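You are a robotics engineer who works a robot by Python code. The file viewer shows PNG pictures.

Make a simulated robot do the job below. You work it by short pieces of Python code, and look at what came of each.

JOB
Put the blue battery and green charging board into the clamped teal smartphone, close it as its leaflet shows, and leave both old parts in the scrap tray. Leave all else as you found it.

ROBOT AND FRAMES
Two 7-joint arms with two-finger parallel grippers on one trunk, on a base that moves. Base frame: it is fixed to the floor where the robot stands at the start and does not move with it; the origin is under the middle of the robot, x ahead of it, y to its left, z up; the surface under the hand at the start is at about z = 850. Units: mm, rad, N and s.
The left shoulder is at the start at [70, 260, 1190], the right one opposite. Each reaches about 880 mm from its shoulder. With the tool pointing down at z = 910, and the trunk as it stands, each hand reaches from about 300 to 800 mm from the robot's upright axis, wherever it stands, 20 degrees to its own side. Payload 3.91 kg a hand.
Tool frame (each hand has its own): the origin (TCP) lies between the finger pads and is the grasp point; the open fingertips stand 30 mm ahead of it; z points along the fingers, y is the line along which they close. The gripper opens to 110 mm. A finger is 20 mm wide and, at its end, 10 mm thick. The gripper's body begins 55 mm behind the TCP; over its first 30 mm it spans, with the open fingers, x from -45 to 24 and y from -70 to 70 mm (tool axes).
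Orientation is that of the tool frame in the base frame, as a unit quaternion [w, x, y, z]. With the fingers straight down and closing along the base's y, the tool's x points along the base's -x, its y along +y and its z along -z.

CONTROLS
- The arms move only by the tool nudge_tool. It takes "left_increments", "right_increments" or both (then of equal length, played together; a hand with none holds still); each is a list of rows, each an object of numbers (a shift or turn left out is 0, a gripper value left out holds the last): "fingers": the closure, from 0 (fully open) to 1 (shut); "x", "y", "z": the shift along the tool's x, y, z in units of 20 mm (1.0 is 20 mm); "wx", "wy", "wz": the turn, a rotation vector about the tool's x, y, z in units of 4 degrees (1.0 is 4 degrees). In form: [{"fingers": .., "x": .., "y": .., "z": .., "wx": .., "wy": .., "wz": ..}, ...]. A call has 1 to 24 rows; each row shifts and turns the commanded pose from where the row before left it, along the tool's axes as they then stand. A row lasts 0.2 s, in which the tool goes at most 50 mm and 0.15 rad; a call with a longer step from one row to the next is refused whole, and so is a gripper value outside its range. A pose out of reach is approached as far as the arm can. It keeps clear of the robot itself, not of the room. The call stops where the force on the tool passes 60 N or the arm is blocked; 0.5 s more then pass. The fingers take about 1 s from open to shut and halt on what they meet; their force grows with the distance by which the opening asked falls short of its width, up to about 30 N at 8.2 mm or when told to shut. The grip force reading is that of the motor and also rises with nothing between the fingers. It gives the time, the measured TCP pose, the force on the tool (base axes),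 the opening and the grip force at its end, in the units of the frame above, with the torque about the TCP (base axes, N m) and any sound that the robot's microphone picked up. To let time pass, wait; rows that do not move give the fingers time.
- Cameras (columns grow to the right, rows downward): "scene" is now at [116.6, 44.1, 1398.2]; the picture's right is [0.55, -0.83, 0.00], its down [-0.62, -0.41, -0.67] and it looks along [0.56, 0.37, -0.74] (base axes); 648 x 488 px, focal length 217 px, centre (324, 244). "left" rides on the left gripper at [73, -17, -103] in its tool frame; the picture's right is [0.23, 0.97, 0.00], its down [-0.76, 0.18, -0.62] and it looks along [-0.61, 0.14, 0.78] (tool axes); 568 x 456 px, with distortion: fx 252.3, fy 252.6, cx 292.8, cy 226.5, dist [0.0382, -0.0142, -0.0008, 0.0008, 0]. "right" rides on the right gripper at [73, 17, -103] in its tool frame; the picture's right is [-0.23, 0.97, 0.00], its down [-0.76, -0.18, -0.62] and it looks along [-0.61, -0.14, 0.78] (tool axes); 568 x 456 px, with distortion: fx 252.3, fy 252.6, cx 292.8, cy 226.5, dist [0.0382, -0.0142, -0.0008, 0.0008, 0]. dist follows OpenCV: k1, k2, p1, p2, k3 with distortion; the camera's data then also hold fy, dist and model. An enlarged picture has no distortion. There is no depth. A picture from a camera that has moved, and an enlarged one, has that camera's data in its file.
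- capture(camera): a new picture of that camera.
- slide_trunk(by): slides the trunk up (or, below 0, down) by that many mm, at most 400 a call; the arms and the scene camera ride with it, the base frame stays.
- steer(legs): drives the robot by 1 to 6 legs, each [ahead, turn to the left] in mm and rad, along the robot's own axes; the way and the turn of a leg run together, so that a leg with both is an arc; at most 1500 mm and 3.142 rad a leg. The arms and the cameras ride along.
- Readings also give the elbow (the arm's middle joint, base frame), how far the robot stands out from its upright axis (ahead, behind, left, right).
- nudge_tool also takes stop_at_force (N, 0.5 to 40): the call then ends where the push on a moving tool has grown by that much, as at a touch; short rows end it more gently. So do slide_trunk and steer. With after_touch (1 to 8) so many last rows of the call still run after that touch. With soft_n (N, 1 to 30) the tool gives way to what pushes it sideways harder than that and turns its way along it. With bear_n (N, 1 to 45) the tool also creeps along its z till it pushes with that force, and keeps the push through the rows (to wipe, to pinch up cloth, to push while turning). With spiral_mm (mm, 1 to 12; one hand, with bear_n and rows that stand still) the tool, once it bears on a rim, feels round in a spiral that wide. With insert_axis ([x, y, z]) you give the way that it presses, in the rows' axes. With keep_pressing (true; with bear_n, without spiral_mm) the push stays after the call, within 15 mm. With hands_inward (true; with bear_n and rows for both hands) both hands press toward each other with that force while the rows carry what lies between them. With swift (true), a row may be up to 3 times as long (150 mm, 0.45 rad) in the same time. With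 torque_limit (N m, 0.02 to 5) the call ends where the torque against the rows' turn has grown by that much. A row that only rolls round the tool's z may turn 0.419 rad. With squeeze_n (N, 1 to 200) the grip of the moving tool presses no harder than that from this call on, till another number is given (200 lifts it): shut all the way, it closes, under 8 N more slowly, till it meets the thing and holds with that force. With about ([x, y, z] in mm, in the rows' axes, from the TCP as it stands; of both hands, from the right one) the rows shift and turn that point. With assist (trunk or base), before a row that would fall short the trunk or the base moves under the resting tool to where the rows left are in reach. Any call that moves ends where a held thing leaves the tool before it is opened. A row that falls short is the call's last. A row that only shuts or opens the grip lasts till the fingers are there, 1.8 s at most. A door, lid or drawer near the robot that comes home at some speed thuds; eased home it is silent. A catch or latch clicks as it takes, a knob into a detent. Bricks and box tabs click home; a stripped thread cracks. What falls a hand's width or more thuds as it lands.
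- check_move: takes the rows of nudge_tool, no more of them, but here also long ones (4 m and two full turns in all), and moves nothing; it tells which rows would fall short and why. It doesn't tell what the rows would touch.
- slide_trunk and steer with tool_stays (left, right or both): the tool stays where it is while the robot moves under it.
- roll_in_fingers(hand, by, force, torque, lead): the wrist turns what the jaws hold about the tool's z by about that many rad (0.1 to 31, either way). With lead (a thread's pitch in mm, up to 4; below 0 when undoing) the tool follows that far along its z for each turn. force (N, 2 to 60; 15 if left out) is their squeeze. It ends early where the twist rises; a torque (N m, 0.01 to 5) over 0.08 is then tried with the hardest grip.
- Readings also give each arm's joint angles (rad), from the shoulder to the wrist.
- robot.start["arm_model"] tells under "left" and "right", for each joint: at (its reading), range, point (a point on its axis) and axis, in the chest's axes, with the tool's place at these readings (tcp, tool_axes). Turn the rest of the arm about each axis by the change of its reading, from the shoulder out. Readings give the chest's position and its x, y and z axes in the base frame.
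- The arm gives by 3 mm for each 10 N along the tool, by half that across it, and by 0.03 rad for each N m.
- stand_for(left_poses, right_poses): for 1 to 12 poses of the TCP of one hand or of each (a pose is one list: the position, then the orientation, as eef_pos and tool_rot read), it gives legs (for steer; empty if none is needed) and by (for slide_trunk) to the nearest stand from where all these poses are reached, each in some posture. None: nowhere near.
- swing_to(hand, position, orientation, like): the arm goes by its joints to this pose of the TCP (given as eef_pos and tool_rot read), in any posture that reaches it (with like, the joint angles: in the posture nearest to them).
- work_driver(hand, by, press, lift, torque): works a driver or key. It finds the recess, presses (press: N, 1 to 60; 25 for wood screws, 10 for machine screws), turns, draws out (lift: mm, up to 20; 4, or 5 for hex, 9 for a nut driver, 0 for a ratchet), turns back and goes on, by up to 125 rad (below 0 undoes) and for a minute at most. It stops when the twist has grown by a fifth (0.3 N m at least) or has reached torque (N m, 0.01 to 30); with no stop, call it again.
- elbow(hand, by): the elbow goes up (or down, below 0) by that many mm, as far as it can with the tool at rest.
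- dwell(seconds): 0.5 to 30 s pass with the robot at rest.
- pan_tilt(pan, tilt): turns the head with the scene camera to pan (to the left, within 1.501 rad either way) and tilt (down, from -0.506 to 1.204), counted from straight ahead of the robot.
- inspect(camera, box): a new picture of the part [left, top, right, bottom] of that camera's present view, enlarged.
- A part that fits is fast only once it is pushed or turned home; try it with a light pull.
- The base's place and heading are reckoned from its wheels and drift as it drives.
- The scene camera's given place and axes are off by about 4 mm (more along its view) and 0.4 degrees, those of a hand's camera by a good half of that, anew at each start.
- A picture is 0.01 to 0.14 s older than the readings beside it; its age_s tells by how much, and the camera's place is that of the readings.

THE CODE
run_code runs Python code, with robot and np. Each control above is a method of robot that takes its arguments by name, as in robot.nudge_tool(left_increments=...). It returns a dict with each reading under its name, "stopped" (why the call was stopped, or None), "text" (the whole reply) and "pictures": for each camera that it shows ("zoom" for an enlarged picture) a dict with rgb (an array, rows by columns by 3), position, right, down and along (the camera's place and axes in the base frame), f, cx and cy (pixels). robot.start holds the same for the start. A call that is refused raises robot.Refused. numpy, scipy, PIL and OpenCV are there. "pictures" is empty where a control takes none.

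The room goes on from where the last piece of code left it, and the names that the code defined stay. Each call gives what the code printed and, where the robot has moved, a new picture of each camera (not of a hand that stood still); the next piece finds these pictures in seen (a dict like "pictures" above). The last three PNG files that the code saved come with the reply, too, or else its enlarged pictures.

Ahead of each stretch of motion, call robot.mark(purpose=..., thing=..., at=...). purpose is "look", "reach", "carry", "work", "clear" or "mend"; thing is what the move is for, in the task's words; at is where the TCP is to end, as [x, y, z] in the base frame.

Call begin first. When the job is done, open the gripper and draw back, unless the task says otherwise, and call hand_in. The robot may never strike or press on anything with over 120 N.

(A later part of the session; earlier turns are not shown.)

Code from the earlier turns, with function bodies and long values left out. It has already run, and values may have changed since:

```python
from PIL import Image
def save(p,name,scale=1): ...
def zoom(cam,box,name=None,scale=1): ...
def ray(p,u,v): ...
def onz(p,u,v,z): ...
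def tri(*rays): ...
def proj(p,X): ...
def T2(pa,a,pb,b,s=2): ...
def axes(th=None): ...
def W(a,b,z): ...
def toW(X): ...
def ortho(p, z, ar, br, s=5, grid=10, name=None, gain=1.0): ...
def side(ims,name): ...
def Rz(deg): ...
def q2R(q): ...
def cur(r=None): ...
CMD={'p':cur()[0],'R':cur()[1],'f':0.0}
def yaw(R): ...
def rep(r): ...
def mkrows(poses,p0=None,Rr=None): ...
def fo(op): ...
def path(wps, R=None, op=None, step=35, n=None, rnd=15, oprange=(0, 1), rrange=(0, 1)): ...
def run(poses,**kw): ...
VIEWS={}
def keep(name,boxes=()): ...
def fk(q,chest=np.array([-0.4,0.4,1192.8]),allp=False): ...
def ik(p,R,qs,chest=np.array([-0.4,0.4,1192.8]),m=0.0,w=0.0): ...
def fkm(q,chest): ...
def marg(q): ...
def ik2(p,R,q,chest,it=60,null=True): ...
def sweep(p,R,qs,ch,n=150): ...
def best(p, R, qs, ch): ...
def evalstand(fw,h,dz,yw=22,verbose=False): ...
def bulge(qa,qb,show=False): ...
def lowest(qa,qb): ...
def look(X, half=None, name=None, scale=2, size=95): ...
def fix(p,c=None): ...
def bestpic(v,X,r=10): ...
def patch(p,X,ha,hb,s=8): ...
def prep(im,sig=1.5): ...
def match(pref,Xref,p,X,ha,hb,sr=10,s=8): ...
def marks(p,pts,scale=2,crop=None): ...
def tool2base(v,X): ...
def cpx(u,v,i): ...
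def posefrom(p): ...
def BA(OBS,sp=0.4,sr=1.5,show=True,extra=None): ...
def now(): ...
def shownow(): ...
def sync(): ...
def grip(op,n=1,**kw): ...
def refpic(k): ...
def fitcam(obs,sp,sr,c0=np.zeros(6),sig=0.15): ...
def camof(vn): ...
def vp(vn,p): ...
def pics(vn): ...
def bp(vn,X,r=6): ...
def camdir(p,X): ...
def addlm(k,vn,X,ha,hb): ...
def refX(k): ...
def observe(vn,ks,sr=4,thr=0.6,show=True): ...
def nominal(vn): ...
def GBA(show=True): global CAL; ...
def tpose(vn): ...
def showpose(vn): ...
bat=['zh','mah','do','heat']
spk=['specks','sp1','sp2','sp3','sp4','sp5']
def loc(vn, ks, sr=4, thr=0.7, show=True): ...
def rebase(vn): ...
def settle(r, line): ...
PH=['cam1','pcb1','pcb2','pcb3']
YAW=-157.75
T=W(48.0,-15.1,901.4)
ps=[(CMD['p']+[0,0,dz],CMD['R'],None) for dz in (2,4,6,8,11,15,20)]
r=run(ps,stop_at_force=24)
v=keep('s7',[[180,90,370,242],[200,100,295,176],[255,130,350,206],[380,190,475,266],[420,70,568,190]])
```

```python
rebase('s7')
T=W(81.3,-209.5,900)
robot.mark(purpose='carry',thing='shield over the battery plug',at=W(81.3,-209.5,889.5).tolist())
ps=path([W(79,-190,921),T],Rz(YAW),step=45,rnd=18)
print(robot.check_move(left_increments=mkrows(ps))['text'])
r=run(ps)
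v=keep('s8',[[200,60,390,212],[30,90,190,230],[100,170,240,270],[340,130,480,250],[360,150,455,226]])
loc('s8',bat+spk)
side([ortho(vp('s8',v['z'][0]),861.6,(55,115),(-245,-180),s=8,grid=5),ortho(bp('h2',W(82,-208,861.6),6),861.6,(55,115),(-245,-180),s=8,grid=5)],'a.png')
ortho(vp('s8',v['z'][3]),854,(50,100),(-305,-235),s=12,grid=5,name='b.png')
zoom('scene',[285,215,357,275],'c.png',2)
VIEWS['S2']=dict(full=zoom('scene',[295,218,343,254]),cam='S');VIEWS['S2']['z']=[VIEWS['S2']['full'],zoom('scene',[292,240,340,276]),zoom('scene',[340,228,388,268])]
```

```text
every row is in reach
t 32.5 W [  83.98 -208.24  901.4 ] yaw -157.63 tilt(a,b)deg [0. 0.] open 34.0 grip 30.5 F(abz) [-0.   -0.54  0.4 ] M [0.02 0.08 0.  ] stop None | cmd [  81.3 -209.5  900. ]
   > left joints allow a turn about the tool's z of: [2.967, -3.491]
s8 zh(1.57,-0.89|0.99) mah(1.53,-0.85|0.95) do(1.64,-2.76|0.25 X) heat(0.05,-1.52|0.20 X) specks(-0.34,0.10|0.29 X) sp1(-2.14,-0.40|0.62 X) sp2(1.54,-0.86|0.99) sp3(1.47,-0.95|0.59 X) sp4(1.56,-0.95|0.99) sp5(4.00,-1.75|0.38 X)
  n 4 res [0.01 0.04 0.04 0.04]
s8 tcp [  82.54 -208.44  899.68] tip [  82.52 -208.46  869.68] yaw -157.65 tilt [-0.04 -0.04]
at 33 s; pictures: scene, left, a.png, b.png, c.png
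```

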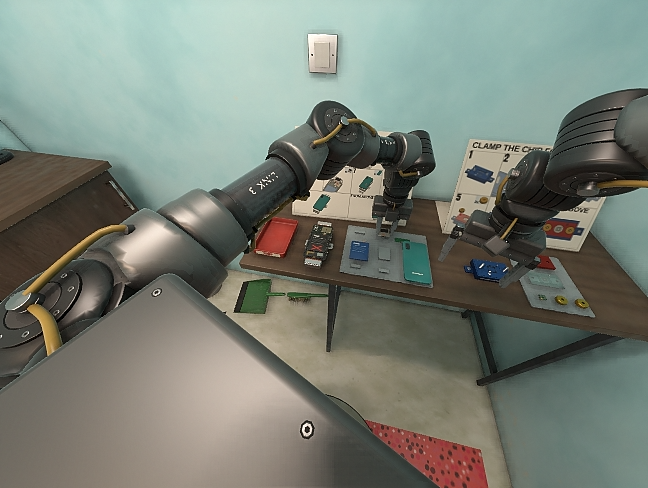

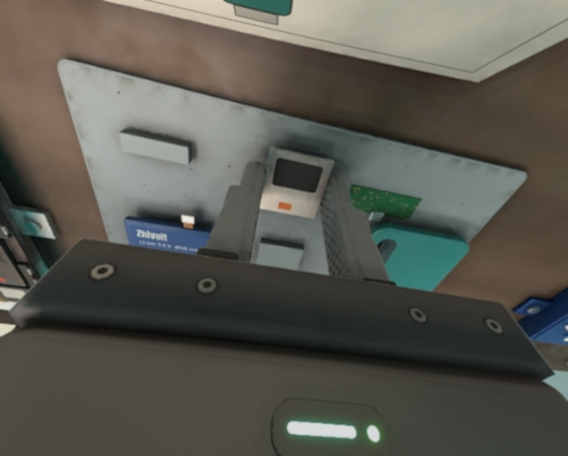

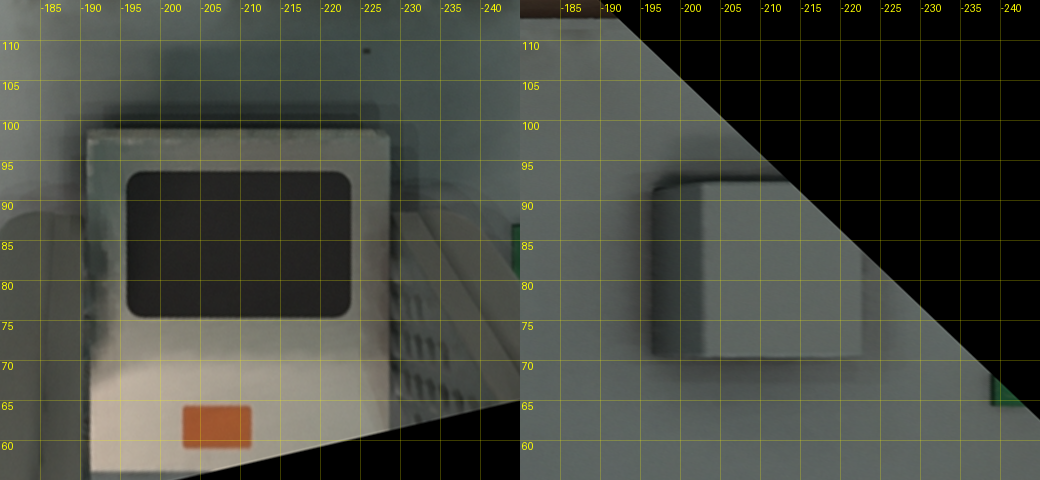

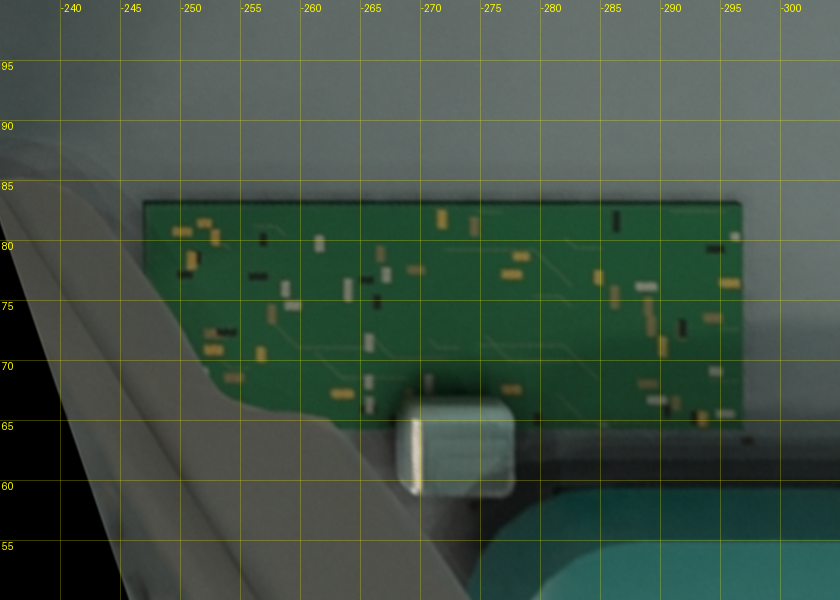

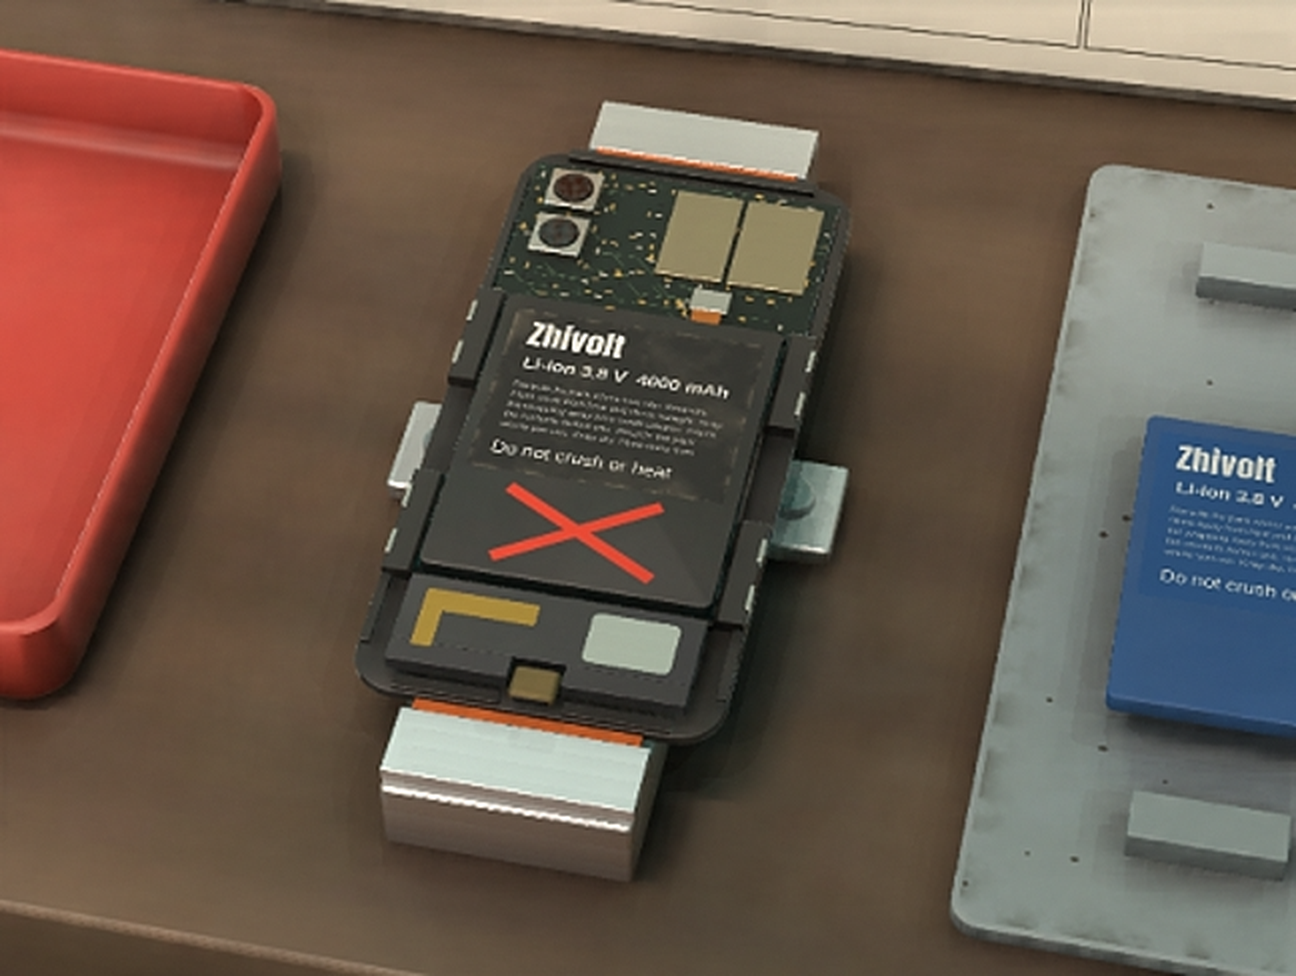

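```python
rebase('s8')
T=W(81.4,-210,0)
ps=[(np.r_[T[:2],z],Rz(YAW),None) for z in (896,893,891,890,889.2,888.4,887.6,886.8)]
r=run(ps,stop_at_force=2.5);settle(r,ps[-1])
v=keep('s9',[[200,60,390,212],[30,90,190,230],[100,170,240,270],[340,130,480,250],[360,150,455,226],[255,130,350,206]])
loc('s9',['zh','mah','sp2','sp4','sp3']);rebase('s9')
if r['stopped']:
    robot.mark(purpose='clear',thing='shield over the battery plug',at=W(81.4,-210,910).tolist())
    r=grip(44)
    v=keep('s10',[[200,60,390,212],[30,90,190,230],[100,170,240,270],[340,130,480,250],[360,150,455,226],[255,130,350,206]])
    loc('s10',['zh','mah','sp2','sp4','sp3'])
    side([Image.fromarray(VIEWS[k]['z'][5]['rgb']) for k in('s9','s10')],'a.png')
side([ortho(vp('S2',VIEWS['S2']['z'][i]),874.2,(-85,85),(-45,45),s=6) for i in(0,1)],'b.png')
```

```text
t 34.6 W [  82.46 -211.18  891.1 ] yaw -157.63 tilt(a,b)deg [0. 0.] open 34.0 grip 30.4 F(abz) [-0.84 -0.2  -0.1 ] M [-0.    0.02 -0.01] stop stopped in row 8 (left hand): the force on the tool changed by as much as was asked; the commanded pose now lies on the row's line, as far along as the tool got | cmd [  82.46 -211.18  891.1 ]
   > left joints allow a turn about the tool's z of: [2.967, -3.491]
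   > stopped in row 8 (left hand): the force on the tool changed by as much as was asked; the commanded pose now lies on the row's line, as far along as the tool got
s9 zh(-0.71,0.10|0.97) mah(-1.50,-0.16|0.30 X) sp2(-0.17,-0.22|0.73) sp4(-0.33,0.10|0.99) sp3(-0.13,-0.08|0.94)
  n 4 res [0.05 0.03 0.01 0.06]
s9 tcp [  81.29 -211.3   889.89] tip [  81.28 -211.29  859.89] yaw -157.60 tilt [-0.03  0.02]
t 35.1 W [  82.63 -211.04  890.7 ] yaw -158.10 tilt(a,b)deg [0. 0.] open 44.0 grip 0.1 F(abz) [-0.17 -0.15 -0.4 ] M [ 0.02 -0.01 -0.01] stop None | cmd [  81.29 -211.3   889.89]
   > left joints allow a turn about the tool's z of: [2.967, -3.491]
s10 zh(-0.79,0.54|0.83) mah(-0.77,-2.86|0.26 X) sp2(-0.90,0.41|0.88) sp4(-0.93,0.51|0.99) sp3(-0.85,0.43|0.90)
  n 4 res [0.07 0.03 0.07 0.02]
s10 tcp [  81.58 -211.31  889.66] tip [  81.53 -211.3   859.66] yaw -158.05 tilt [-0.09  0.03]
at 35 s; pictures: scene, left, a.png, b.png
```

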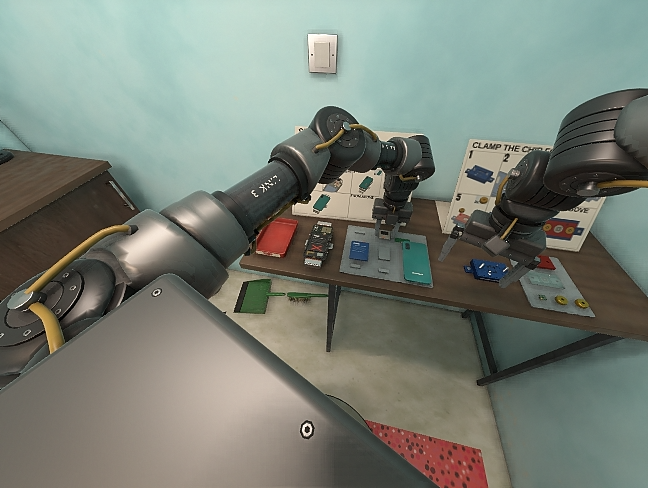

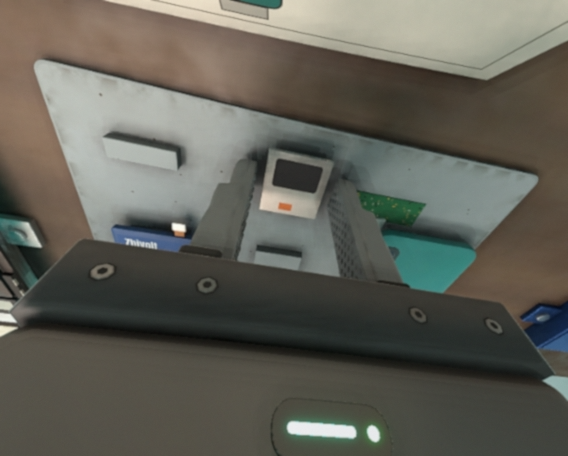

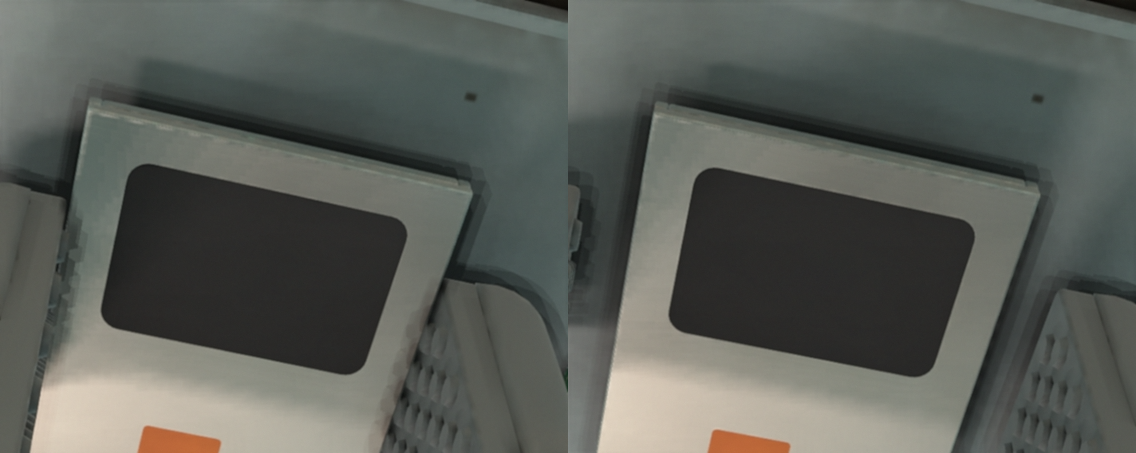

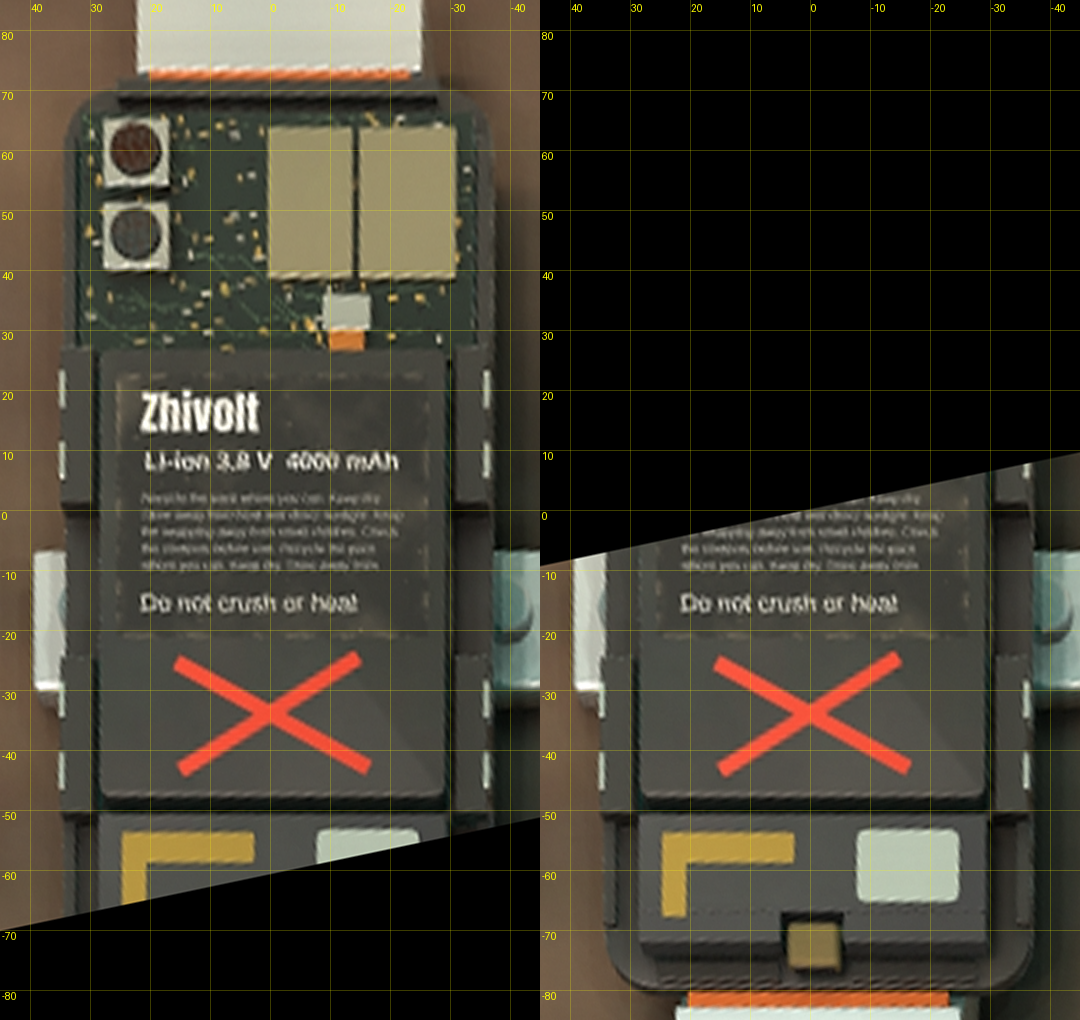

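```python
YAW=-157.8
CMD['p']=tpose('s10')[0];CMD['R']=Rz(-157.8)
T=W(-10.5,0,914)
robot.mark(purpose='reach',thing='old battery',at=W(-10.5,0,900).tolist())
ps=path([W(81.5,-211,922),W(-8,-20,926),T],Rz(YAW),op=66,step=45,rnd=16,oprange=(0.3,0.9))
print(robot.check_move(left_increments=mkrows(ps))['text'])
r=run(ps)
v=keep('b1',[[190,80,390,240],[200,0,390,152],[210,160,370,280],[215,120,310,196],[300,140,395,216],[440,110,568,240],[225,20,320,96]])
loc('b1',PH+['pcb4']+bat+spk);observe('b1',['omah','ocrush'])
side([ortho(vp('b1',v['z'][0]),874.2,(-50,50),(-45,45),s=8,grid=5,gain=1.3),ortho(vp('b1',v['z'][2]),874.2,(-90,10),(-45,45),s=8,grid=5,gain=1.3)],'a.png')
save(v['z'][0],'b.png',2)
```

```text
every row is in reach
t 37.2 W [ -9.1   0.3 914.7] yaw -158.10 tilt(a,b)deg [-0.02 -0.11] open 65.2 grip 0.1 F(abz) [-0.39 -0.17 -0.5 ] M [-0.   -0.01  0.03] stop None | cmd [-10.5   0.  914. ]
   > left joints allow a turn about the tool's z of: [2.967, -3.142]
b1 pcb4(1.27,-0.52|0.84) zh(0.85,0.28|0.99) mah(0.92,0.37|0.97) do(0.96,0.18|0.97) heat(1.03,0.29|0.98) specks(0.83,0.13|0.97) sp4(0.64,0.18|0.89)
  n 7 res [0.1  0.04 0.06 0.06 0.1  0.1  0.08]
b1 tcp [-10.27  -0.25 913.57] tip [-10.21  -0.29 883.57] yaw -157.96 tilt [ 0.1  -0.06]
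b1 omah(-0.53,-0.05|0.98) ocrush(-0.59,-0.09|0.99)
at 37 s; pictures: scene, left, a.png, b.png
```

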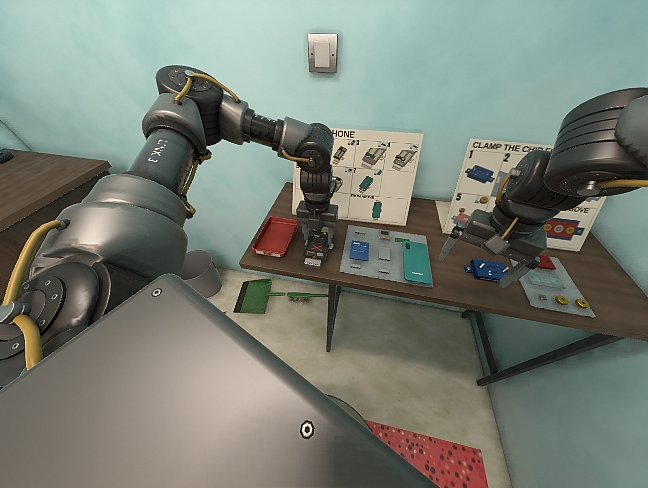

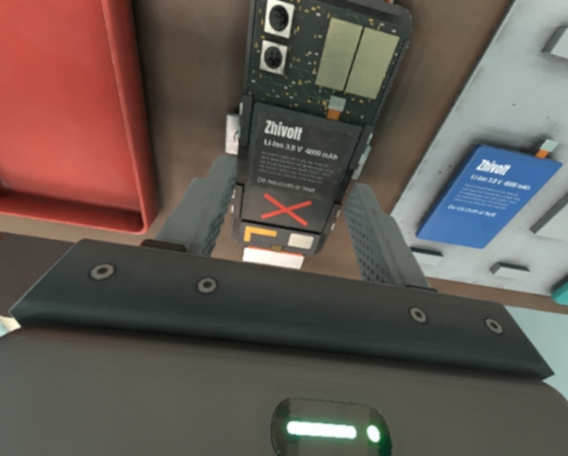

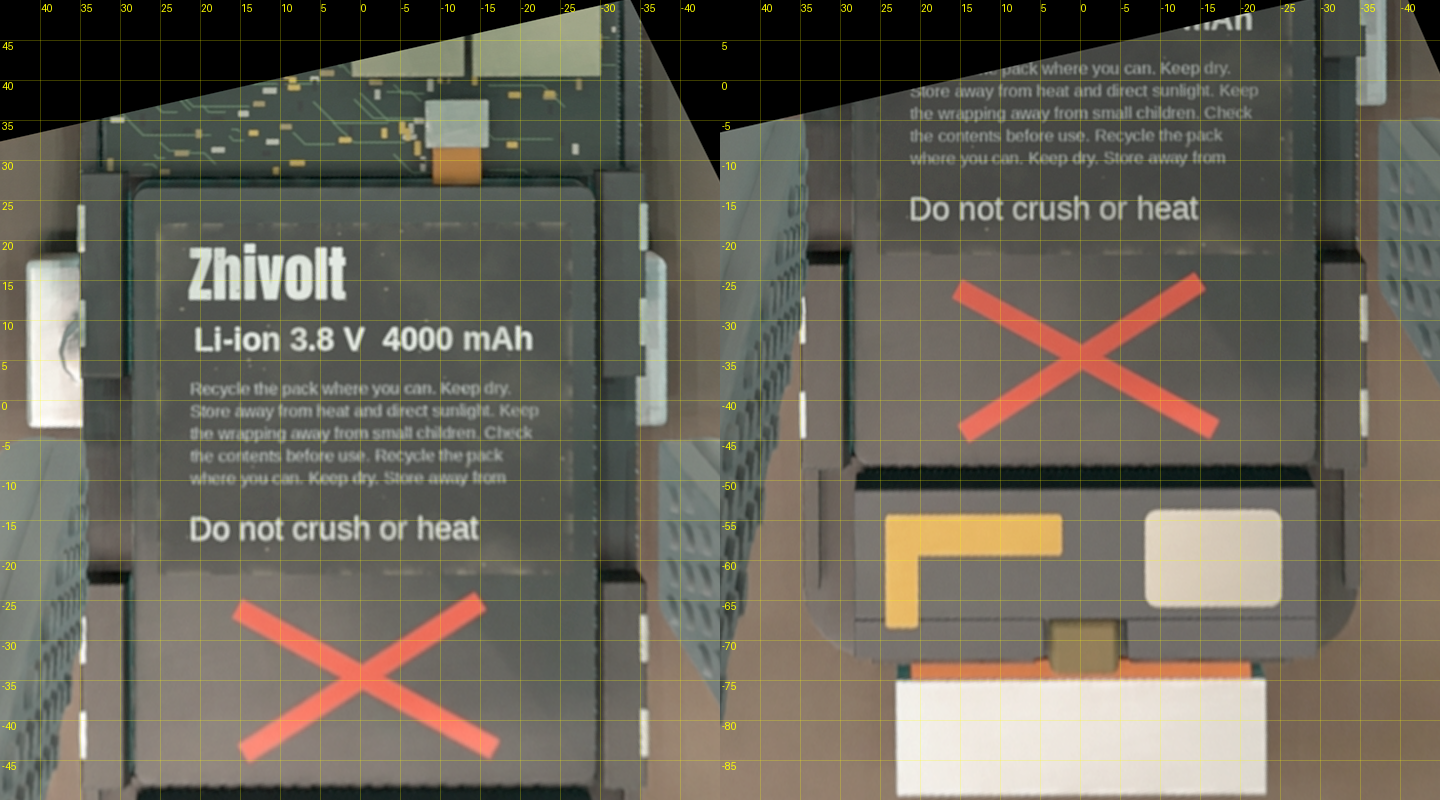

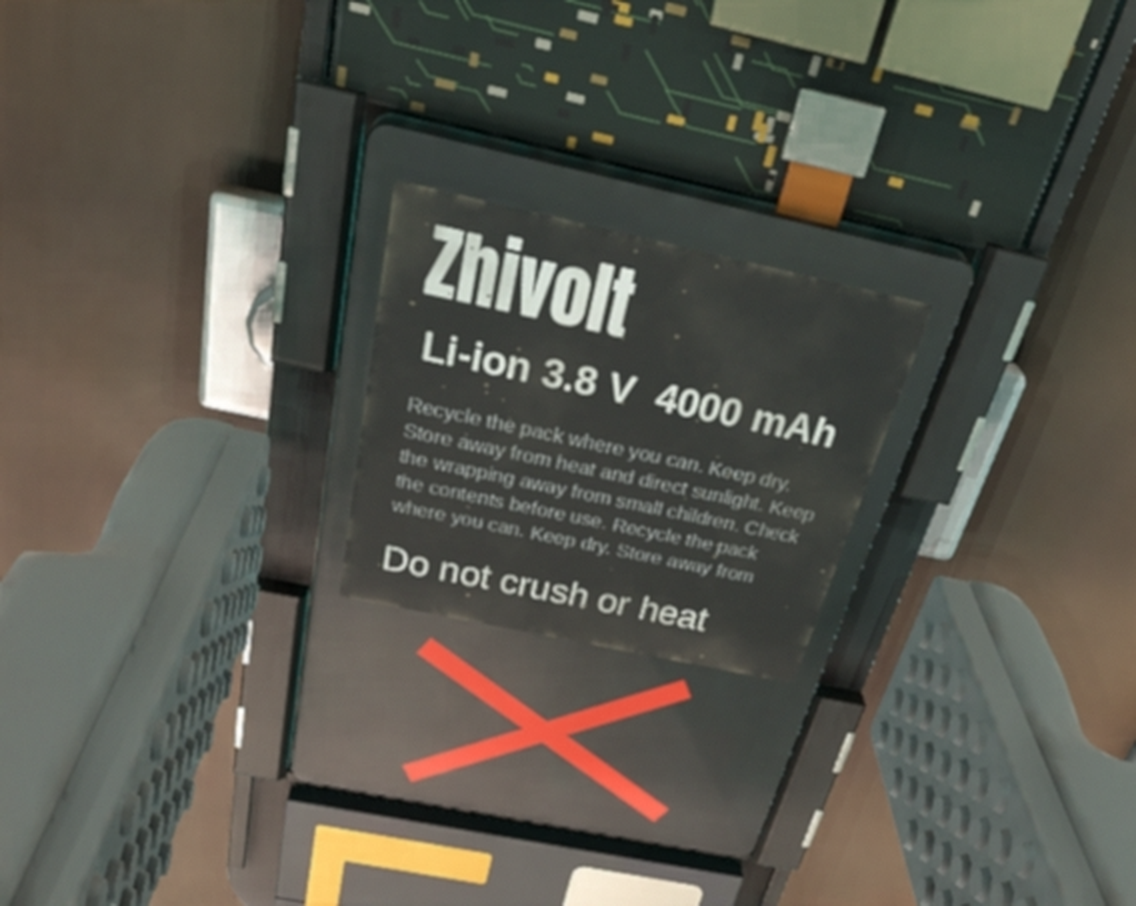

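```python
VIEWS['b1']['z']+=[zoom('left',b) for b in([240,50,335,126],[305,60,400,136],[225,200,320,276])]
for k,(a,b,z,ha,hb) in dict(pcb5=(35,13,871.3,4.5,6),pcb6=(33,0,871.3,4,5),pcb7=(34,-23,871.3,4,5),pcb8=(50,8,871.3,5,5),cam2=(47,22.3,873.5,6.5,6.5),ozh=(16,11.5,874.2,4.5,11),oX=(-34.5,0,874.2,6,9),spL=(-57,21,874.2,4.5,5),spP=(-56,-22,874.2,4,4),otab=(33,-12,873.5,5.5,5)).items(): addlm(k,'b1',W(a,b,z),ha,hb)
P2=['pcb4','pcb5','pcb6','pcb7','pcb8','cam2'];OLD=['omah','ocrush','ozh','oX'];SPK=['spL','spP']
observe('S2',PH+P2+OLD+SPK+['otab']+bat+spk,sr=3,thr=0.7);observe('S1',['pcb5','pcb8','cam2']+OLD+SPK,sr=3,thr=0.7)
for vn in('s4','s7'): observe(vn,['pcb4','cam2','pcb5','pcb8','omah'],sr=2,thr=0.85)
observe('b1',PH,sr=2,thr=0.75)
GBA(PH+P2+OLD+SPK+['otab']);showpose('b1');showpose('s6')
```

```text
S2 cam1(-0.00,0.10|0.90) pcb1(0.14,0.10|0.84) pcb2(2.94,0.34|0.79 X) pcb3(0.00,-0.06|0.39 X) pcb4(2.86,0.42|0.77 X) pcb5(0.64,0.04|0.90) pcb6(0.61,0.08|0.80) pcb7(0.46,0.08|0.95) pcb8(0.55,-0.05|0.87) cam2(0.49,-0.07|0.92) omah(0.00,0.13|0.92) ocrush(-0.03,0.13|0.90) ozh(0.52,0.10|0.97) oX(0.73,0.32|0.98) spL(0.67,0.37|0.97) spP(0.46,0.41|0.98) otab(-0.80,-0.37|0.80) zh(-0.05,0.13|0.97) mah(0.01,0.15|0.96) do(0.01,0.11|0.95) heat(0.02,0.14|0.94) specks(-0.06,0.12|0.92) sp2(-0.03,0.18|0.96) sp3(0.03,0.17|0.87) sp4(-0.18,0.09|0.95) sp5(0.13,0.26|0.93)
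S1 pcb5(0.54,-0.14|0.88) pcb8(0.49,-0.28|0.64 X) cam2(0.44,-0.20|0.90) omah(-0.03,0.01|0.93) ocrush(-0.02,0.01|0.90) ozh(0.51,-0.02|0.97) oX(0.72,0.20|0.98) spL(0.66,0.24|0.97) spP(0.45,0.30|0.97)
s4 pcb4(-0.14,0.04|0.99) cam2(0.57,-0.19|0.96) pcb5(0.49,-0.05|0.54 X) pcb8(0.47,-0.02|0.22 X) omah(-0.03,-0.02|0.51 X)
s7 pcb4(0.01,0.00|1.00) cam2(0.62,-0.18|0.96) pcb5(0.33,0.55|0.13 X) pcb8(0.53,-0.31|0.42 X) omah(-0.05,-0.01|0.98)
b1 
cal [-0.09  0.15  3.92 -1.59 -2.87  5.02] [ 9.65  0.85 29.72] rms 0.029 worst [(('sp5', 'S2'), np.float64(0.12)), (('sp4', 'S2'), np.float64(0.11)), (('sp5', 'S0'), np.float64(0.1)), (('sh_br', 'S1'), np.float64(0.08))]
   cam1 [ 60.94  22.07 873.41] sdz 0.71 n 9
   omah [  9.   -13.06 874.2 ] sdz 0.68 n 5
   ocrush [-14.04  -6.06 874.19] sdz 0.68 n 4
   pcb1 [ 67.04   9.91 871.34] sdz 0.72 n 9
   pcb2 [ 57.99  28.32 873.36] sdz 0.73 n 8
   pcb3 [ 67.76  14.64 871.73] sdz 1.67 n 7
   pcb4 [ 39.15  27.37 873.22] sdz 0.71 n 5
   pcb5 [ 35.71  12.57 871.34] sdz 0.71 n 3
   pcb6 [ 33.67  -0.39 871.39] sdz 0.73 n 2
   pcb7 [ 34.57 -23.36 871.34] sdz 0.72 n 2
   pcb8 [ 50.65   7.53 871.34] sdz 0.75 n 2
   cam2 [ 47.69  21.8  873.45] sdz 0.70 n 5
   ozh [ 16.71  11.15 874.16] sdz 0.70 n 3
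   oX [-33.74  -0.16 874.31] sdz 0.68 n 3
   spL [-56.22  20.89 874.2 ] sdz 0.69 n 3
   spP [-55.42 -22.09 874.22] sdz 0.68 n 3
   otab [ 33.39 -12.6  872.42] sdz 0.72 n 2
b1 tcp [ -9.55  -0.47 913.45] tip [ -9.57  -0.55 883.45] yaw -158.18 tilt [-0.04 -0.15]
s6 tcp [ 48.04 -15.49 901.19] tip [ 48.06 -15.47 871.19] yaw -157.68 tilt [0.02 0.02]
at 37 s; pictures: 227_zoom.png, 228_zoom.png, 229_zoom.png
```

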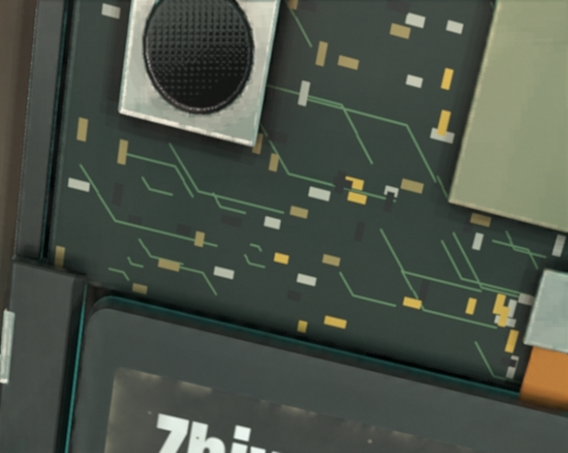

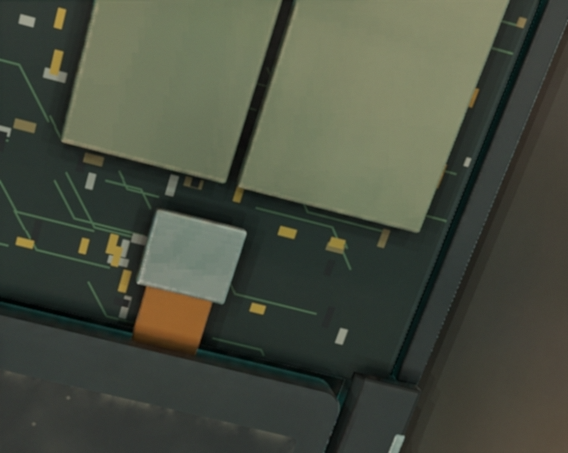

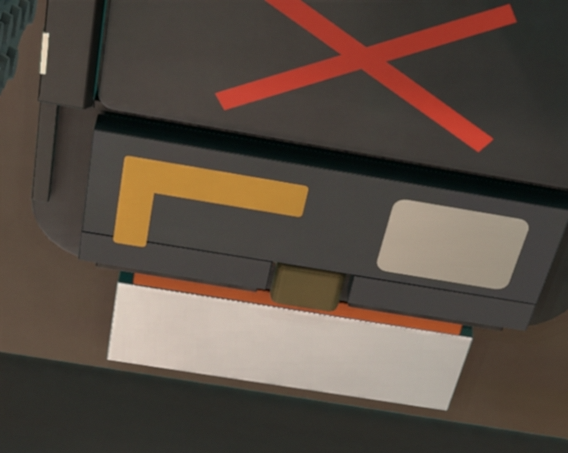

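```python
rebase('b1')
T=W(-9.8,-0.45,0)
ps=[(np.r_[T[:2],z],Rz(YAW),f) for z,f in ((909,fo(63)),(904.5,None),(902,None),(900.5,None),(899.7,None),(898.9,None),(898.1,None),(897.3,None))]
r=run(ps,stop_at_force=2.5);settle(r,ps[-1])
BB=[[190,80,390,240],[200,0,390,152],[210,160,370,280],[240,50,335,126],[305,60,400,136],[440,130,568,260]]
v=keep('b2',BB)
loc('b2',P2+OLD+SPK+bat)
save(v['z'][0],'a.png',2);zoom('scene',[298,225,340,256],'b.png',2)
```

```text
t 39.5 W [-10.46  -0.12 900.1 ] yaw -157.27 tilt(a,b)deg [-0.09  0.13] open 63.3 grip 0.0 F(abz) [ 0.56 -0.23  0.5 ] M [ 0.04 -0.02 -0.02] stop stopped in row 8 (left hand): the force on the tool changed by as much as was asked; the commanded pose now lies on the row's line, as far along as the tool got | cmd [-10.46  -0.12 900.1 ]
   > left joints allow a turn about the tool's z of: [2.967, -3.142]
   > stopped in row 8 (left hand): the force on the tool changed by as much as was asked; the commanded pose now lies on the row's line, as far along as the tool got
b2 pcb4(-0.94,0.43|0.84) pcb5(-1.00,0.47|1.00) pcb6(-1.00,0.48|1.00) pcb7(-1.01,0.49|1.00) pcb8(-1.03,0.45|0.97) cam2(-1.01,0.44|0.99) omah(-0.96,0.50|0.99) ocrush(-0.90,0.53|0.99) ozh(-1.00,0.46|0.99) oX(-0.79,0.51|0.99) spL(-0.68,0.47|0.99) spP(-0.70,0.60|0.99) zh(-1.00,0.63|1.00) mah(-1.00,0.70|0.97) do(-0.94,0.70|0.97) heat(-0.92,0.75|0.98)
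  n 16 res [0.05 0.02 0.01 0.02 0.01 0.01 0.02 0.03 0.04 0.01 0.02 0.04 0.02 0.
 0.   0.02]
b2 tcp [-10.93  -0.91 899.56] tip [-10.95  -0.87 869.56] yaw -157.44 tilt [-0.03  0.07]
at 40 s; pictures: scene, left, a.png, b.png
```

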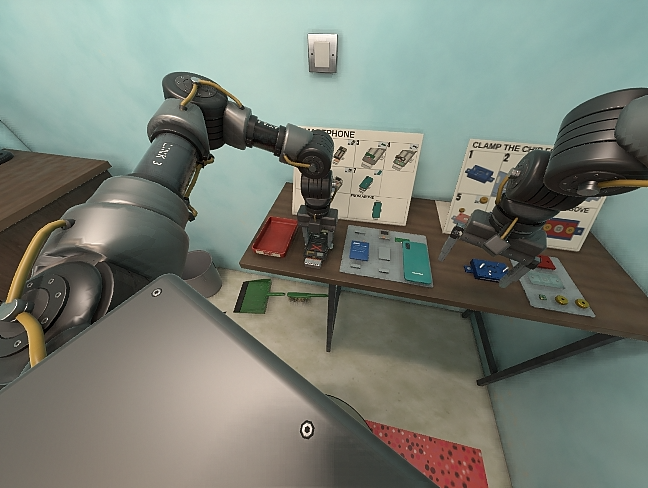

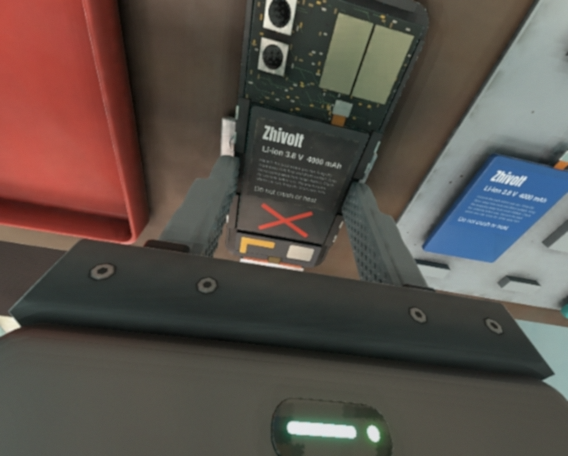

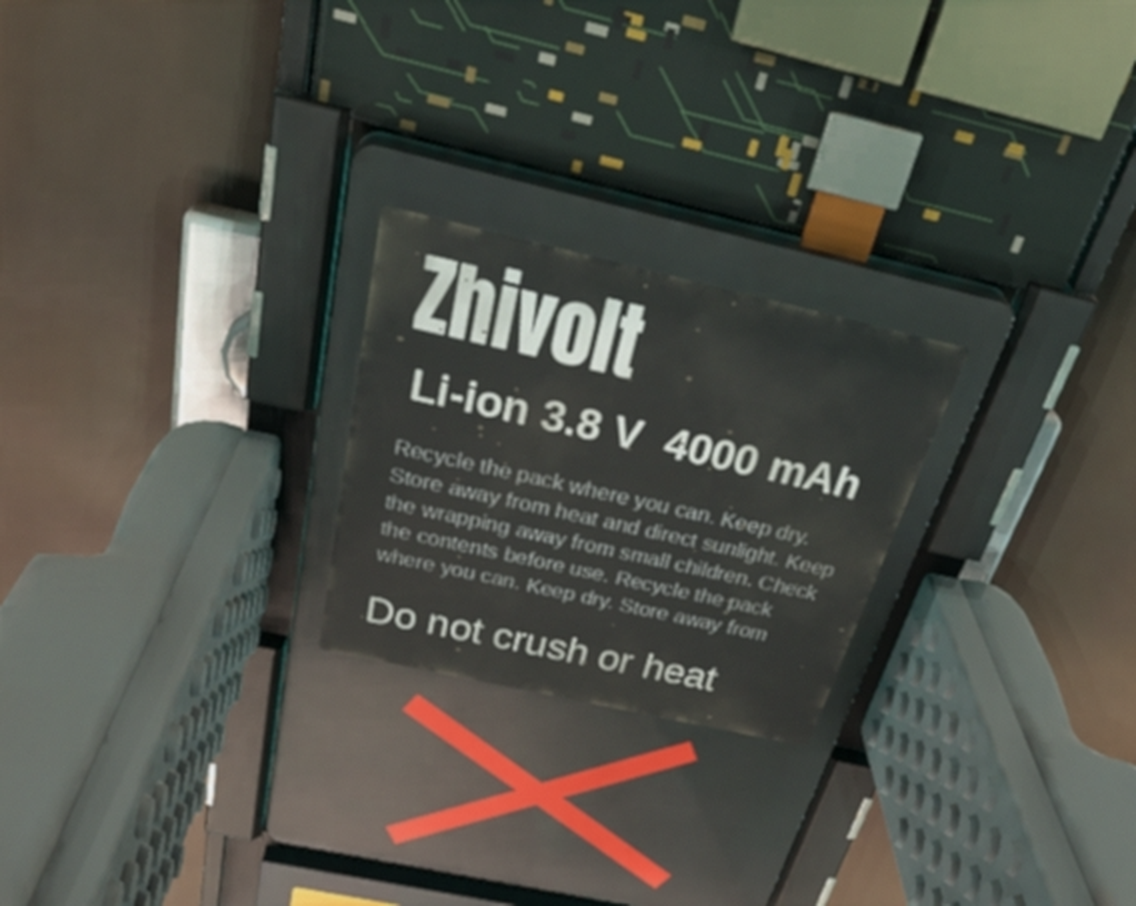

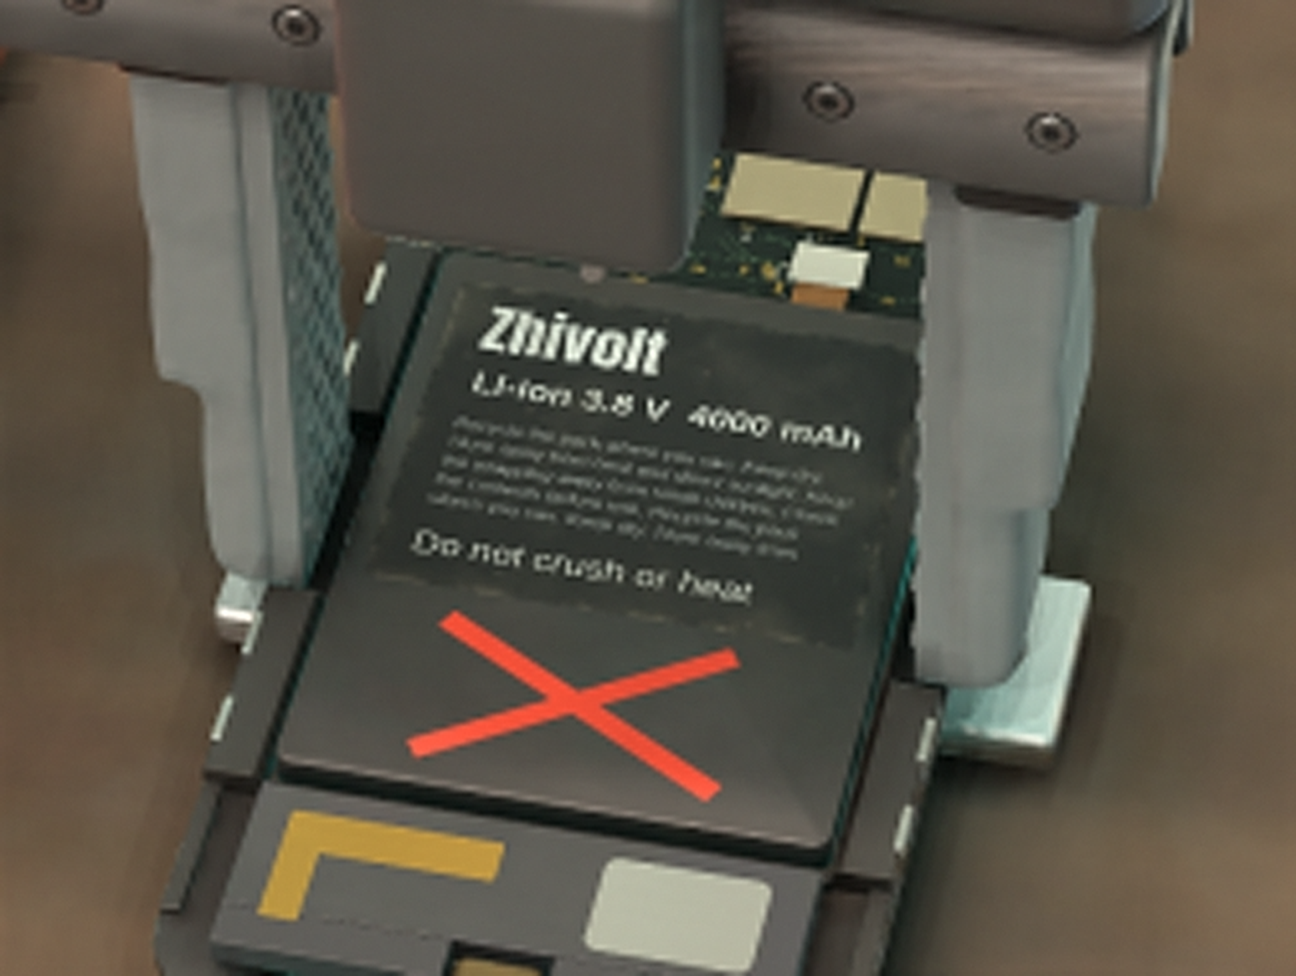

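```python
rebase('b2')
T=W(-10.2,-0.5,899.9)
r=run([(T,Rz(-157.85),None),(T,Rz(-157.85),1.0)])
v=keep('b3',BB)
loc('b3',P2+SPK+bat);observe('b3',OLD)
robot.mark(purpose='work',thing='old battery',at=(CMD['p']+[0,0,20]).tolist())
if 55<r['left_opening']<59:
    ps=[(CMD['p']+[0,0,dz],CMD['R'],None) for dz in (2,4,6,8,11,15,20)]
    r=run(ps,stop_at_force=26);settle(r,ps[-1])
    v=keep('b4',BB)
    loc('b4',P2+SPK+bat)
    save(v['z'][0],'a.png',2);zoom('scene',[292,220,346,266],'b.png',2)
```

```text
t 40.6 W [ -9.06  -0.14 901.  ] yaw -157.85 tilt(a,b)deg [-0.11  0.02] open 57.1 grip 30.0 F(abz) [-0.13  0.48  0.4 ] M [-0.05  0.03  0.01] stop None | cmd [-10.2  -0.5 899.9]
   > left joints allow a turn about the tool's z of: [2.967, -3.142]
   > heard: pop
b3 pcb4(-1.16,-0.28|0.84) pcb5(-1.19,-0.22|0.98) pcb6(-1.21,-0.19|0.98) pcb7(-1.26,-0.11|0.99) pcb8(-1.25,-0.24|0.98) cam2(-1.20,-0.28|0.98) spL(-0.83,-0.07|0.99) spP(-0.93,0.09|0.99) zh(-1.41,0.13|1.00) mah(-1.44,0.20|0.97) do(-1.34,0.17|0.98) heat(-1.37,0.22|0.98)
  n 12 res [0.   0.01 0.02 0.01 0.01 0.01 0.01 0.03 0.01 0.01 0.01 0.01]
b3 tcp [-10.65  -0.44 900.01] tip [-10.7   -0.44 870.01] yaw -157.97 tilt [-0.08 -0.01]
b3 omah(0.19,0.50|0.99) ocrush(0.20,0.56|0.98) ozh(0.21,0.46|0.99) oX(0.26,0.58|1.00)
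t 42.4 W [ -9.87   1.05 920.8 ] yaw -157.85 tilt(a,b)deg [-0.09  0.13] open 57.1 grip 29.5 F(abz) [ 0.32 -0.02 -0.7 ] M [0.01 0.03 0.02] stop None | cmd [-10.2  -0.5 919.9]
   > left joints allow a turn about the tool's z of: [2.967, -3.142]
b4 pcb4(-0.87,-0.57|0.86) pcb5(-0.81,-0.46|0.98) pcb6(-0.79,-0.35|0.98) pcb7(-0.76,-0.27|0.46 X) pcb8(-0.93,-0.43|0.95) cam2(-0.91,-0.54|0.98) spL(-2.30,3.01|0.32 X) spP(-2.50,3.75|0.39 X) zh(-0.63,0.54|0.99) mah(-0.56,0.72|0.97) do(-0.40,0.51|0.98) heat(-0.37,0.68|0.98)
  n 9 res [0.03 0.01 0.02 0.01 0.01 0.01 0.01 0.01 0.02]
b4 tcp [-10.04  -0.02 919.75] tip [-10.06  -0.02 889.75] yaw -158.00 tilt [-0.05  0.01]
at 42 s; pictures: scene, left, a.png, b.png
```

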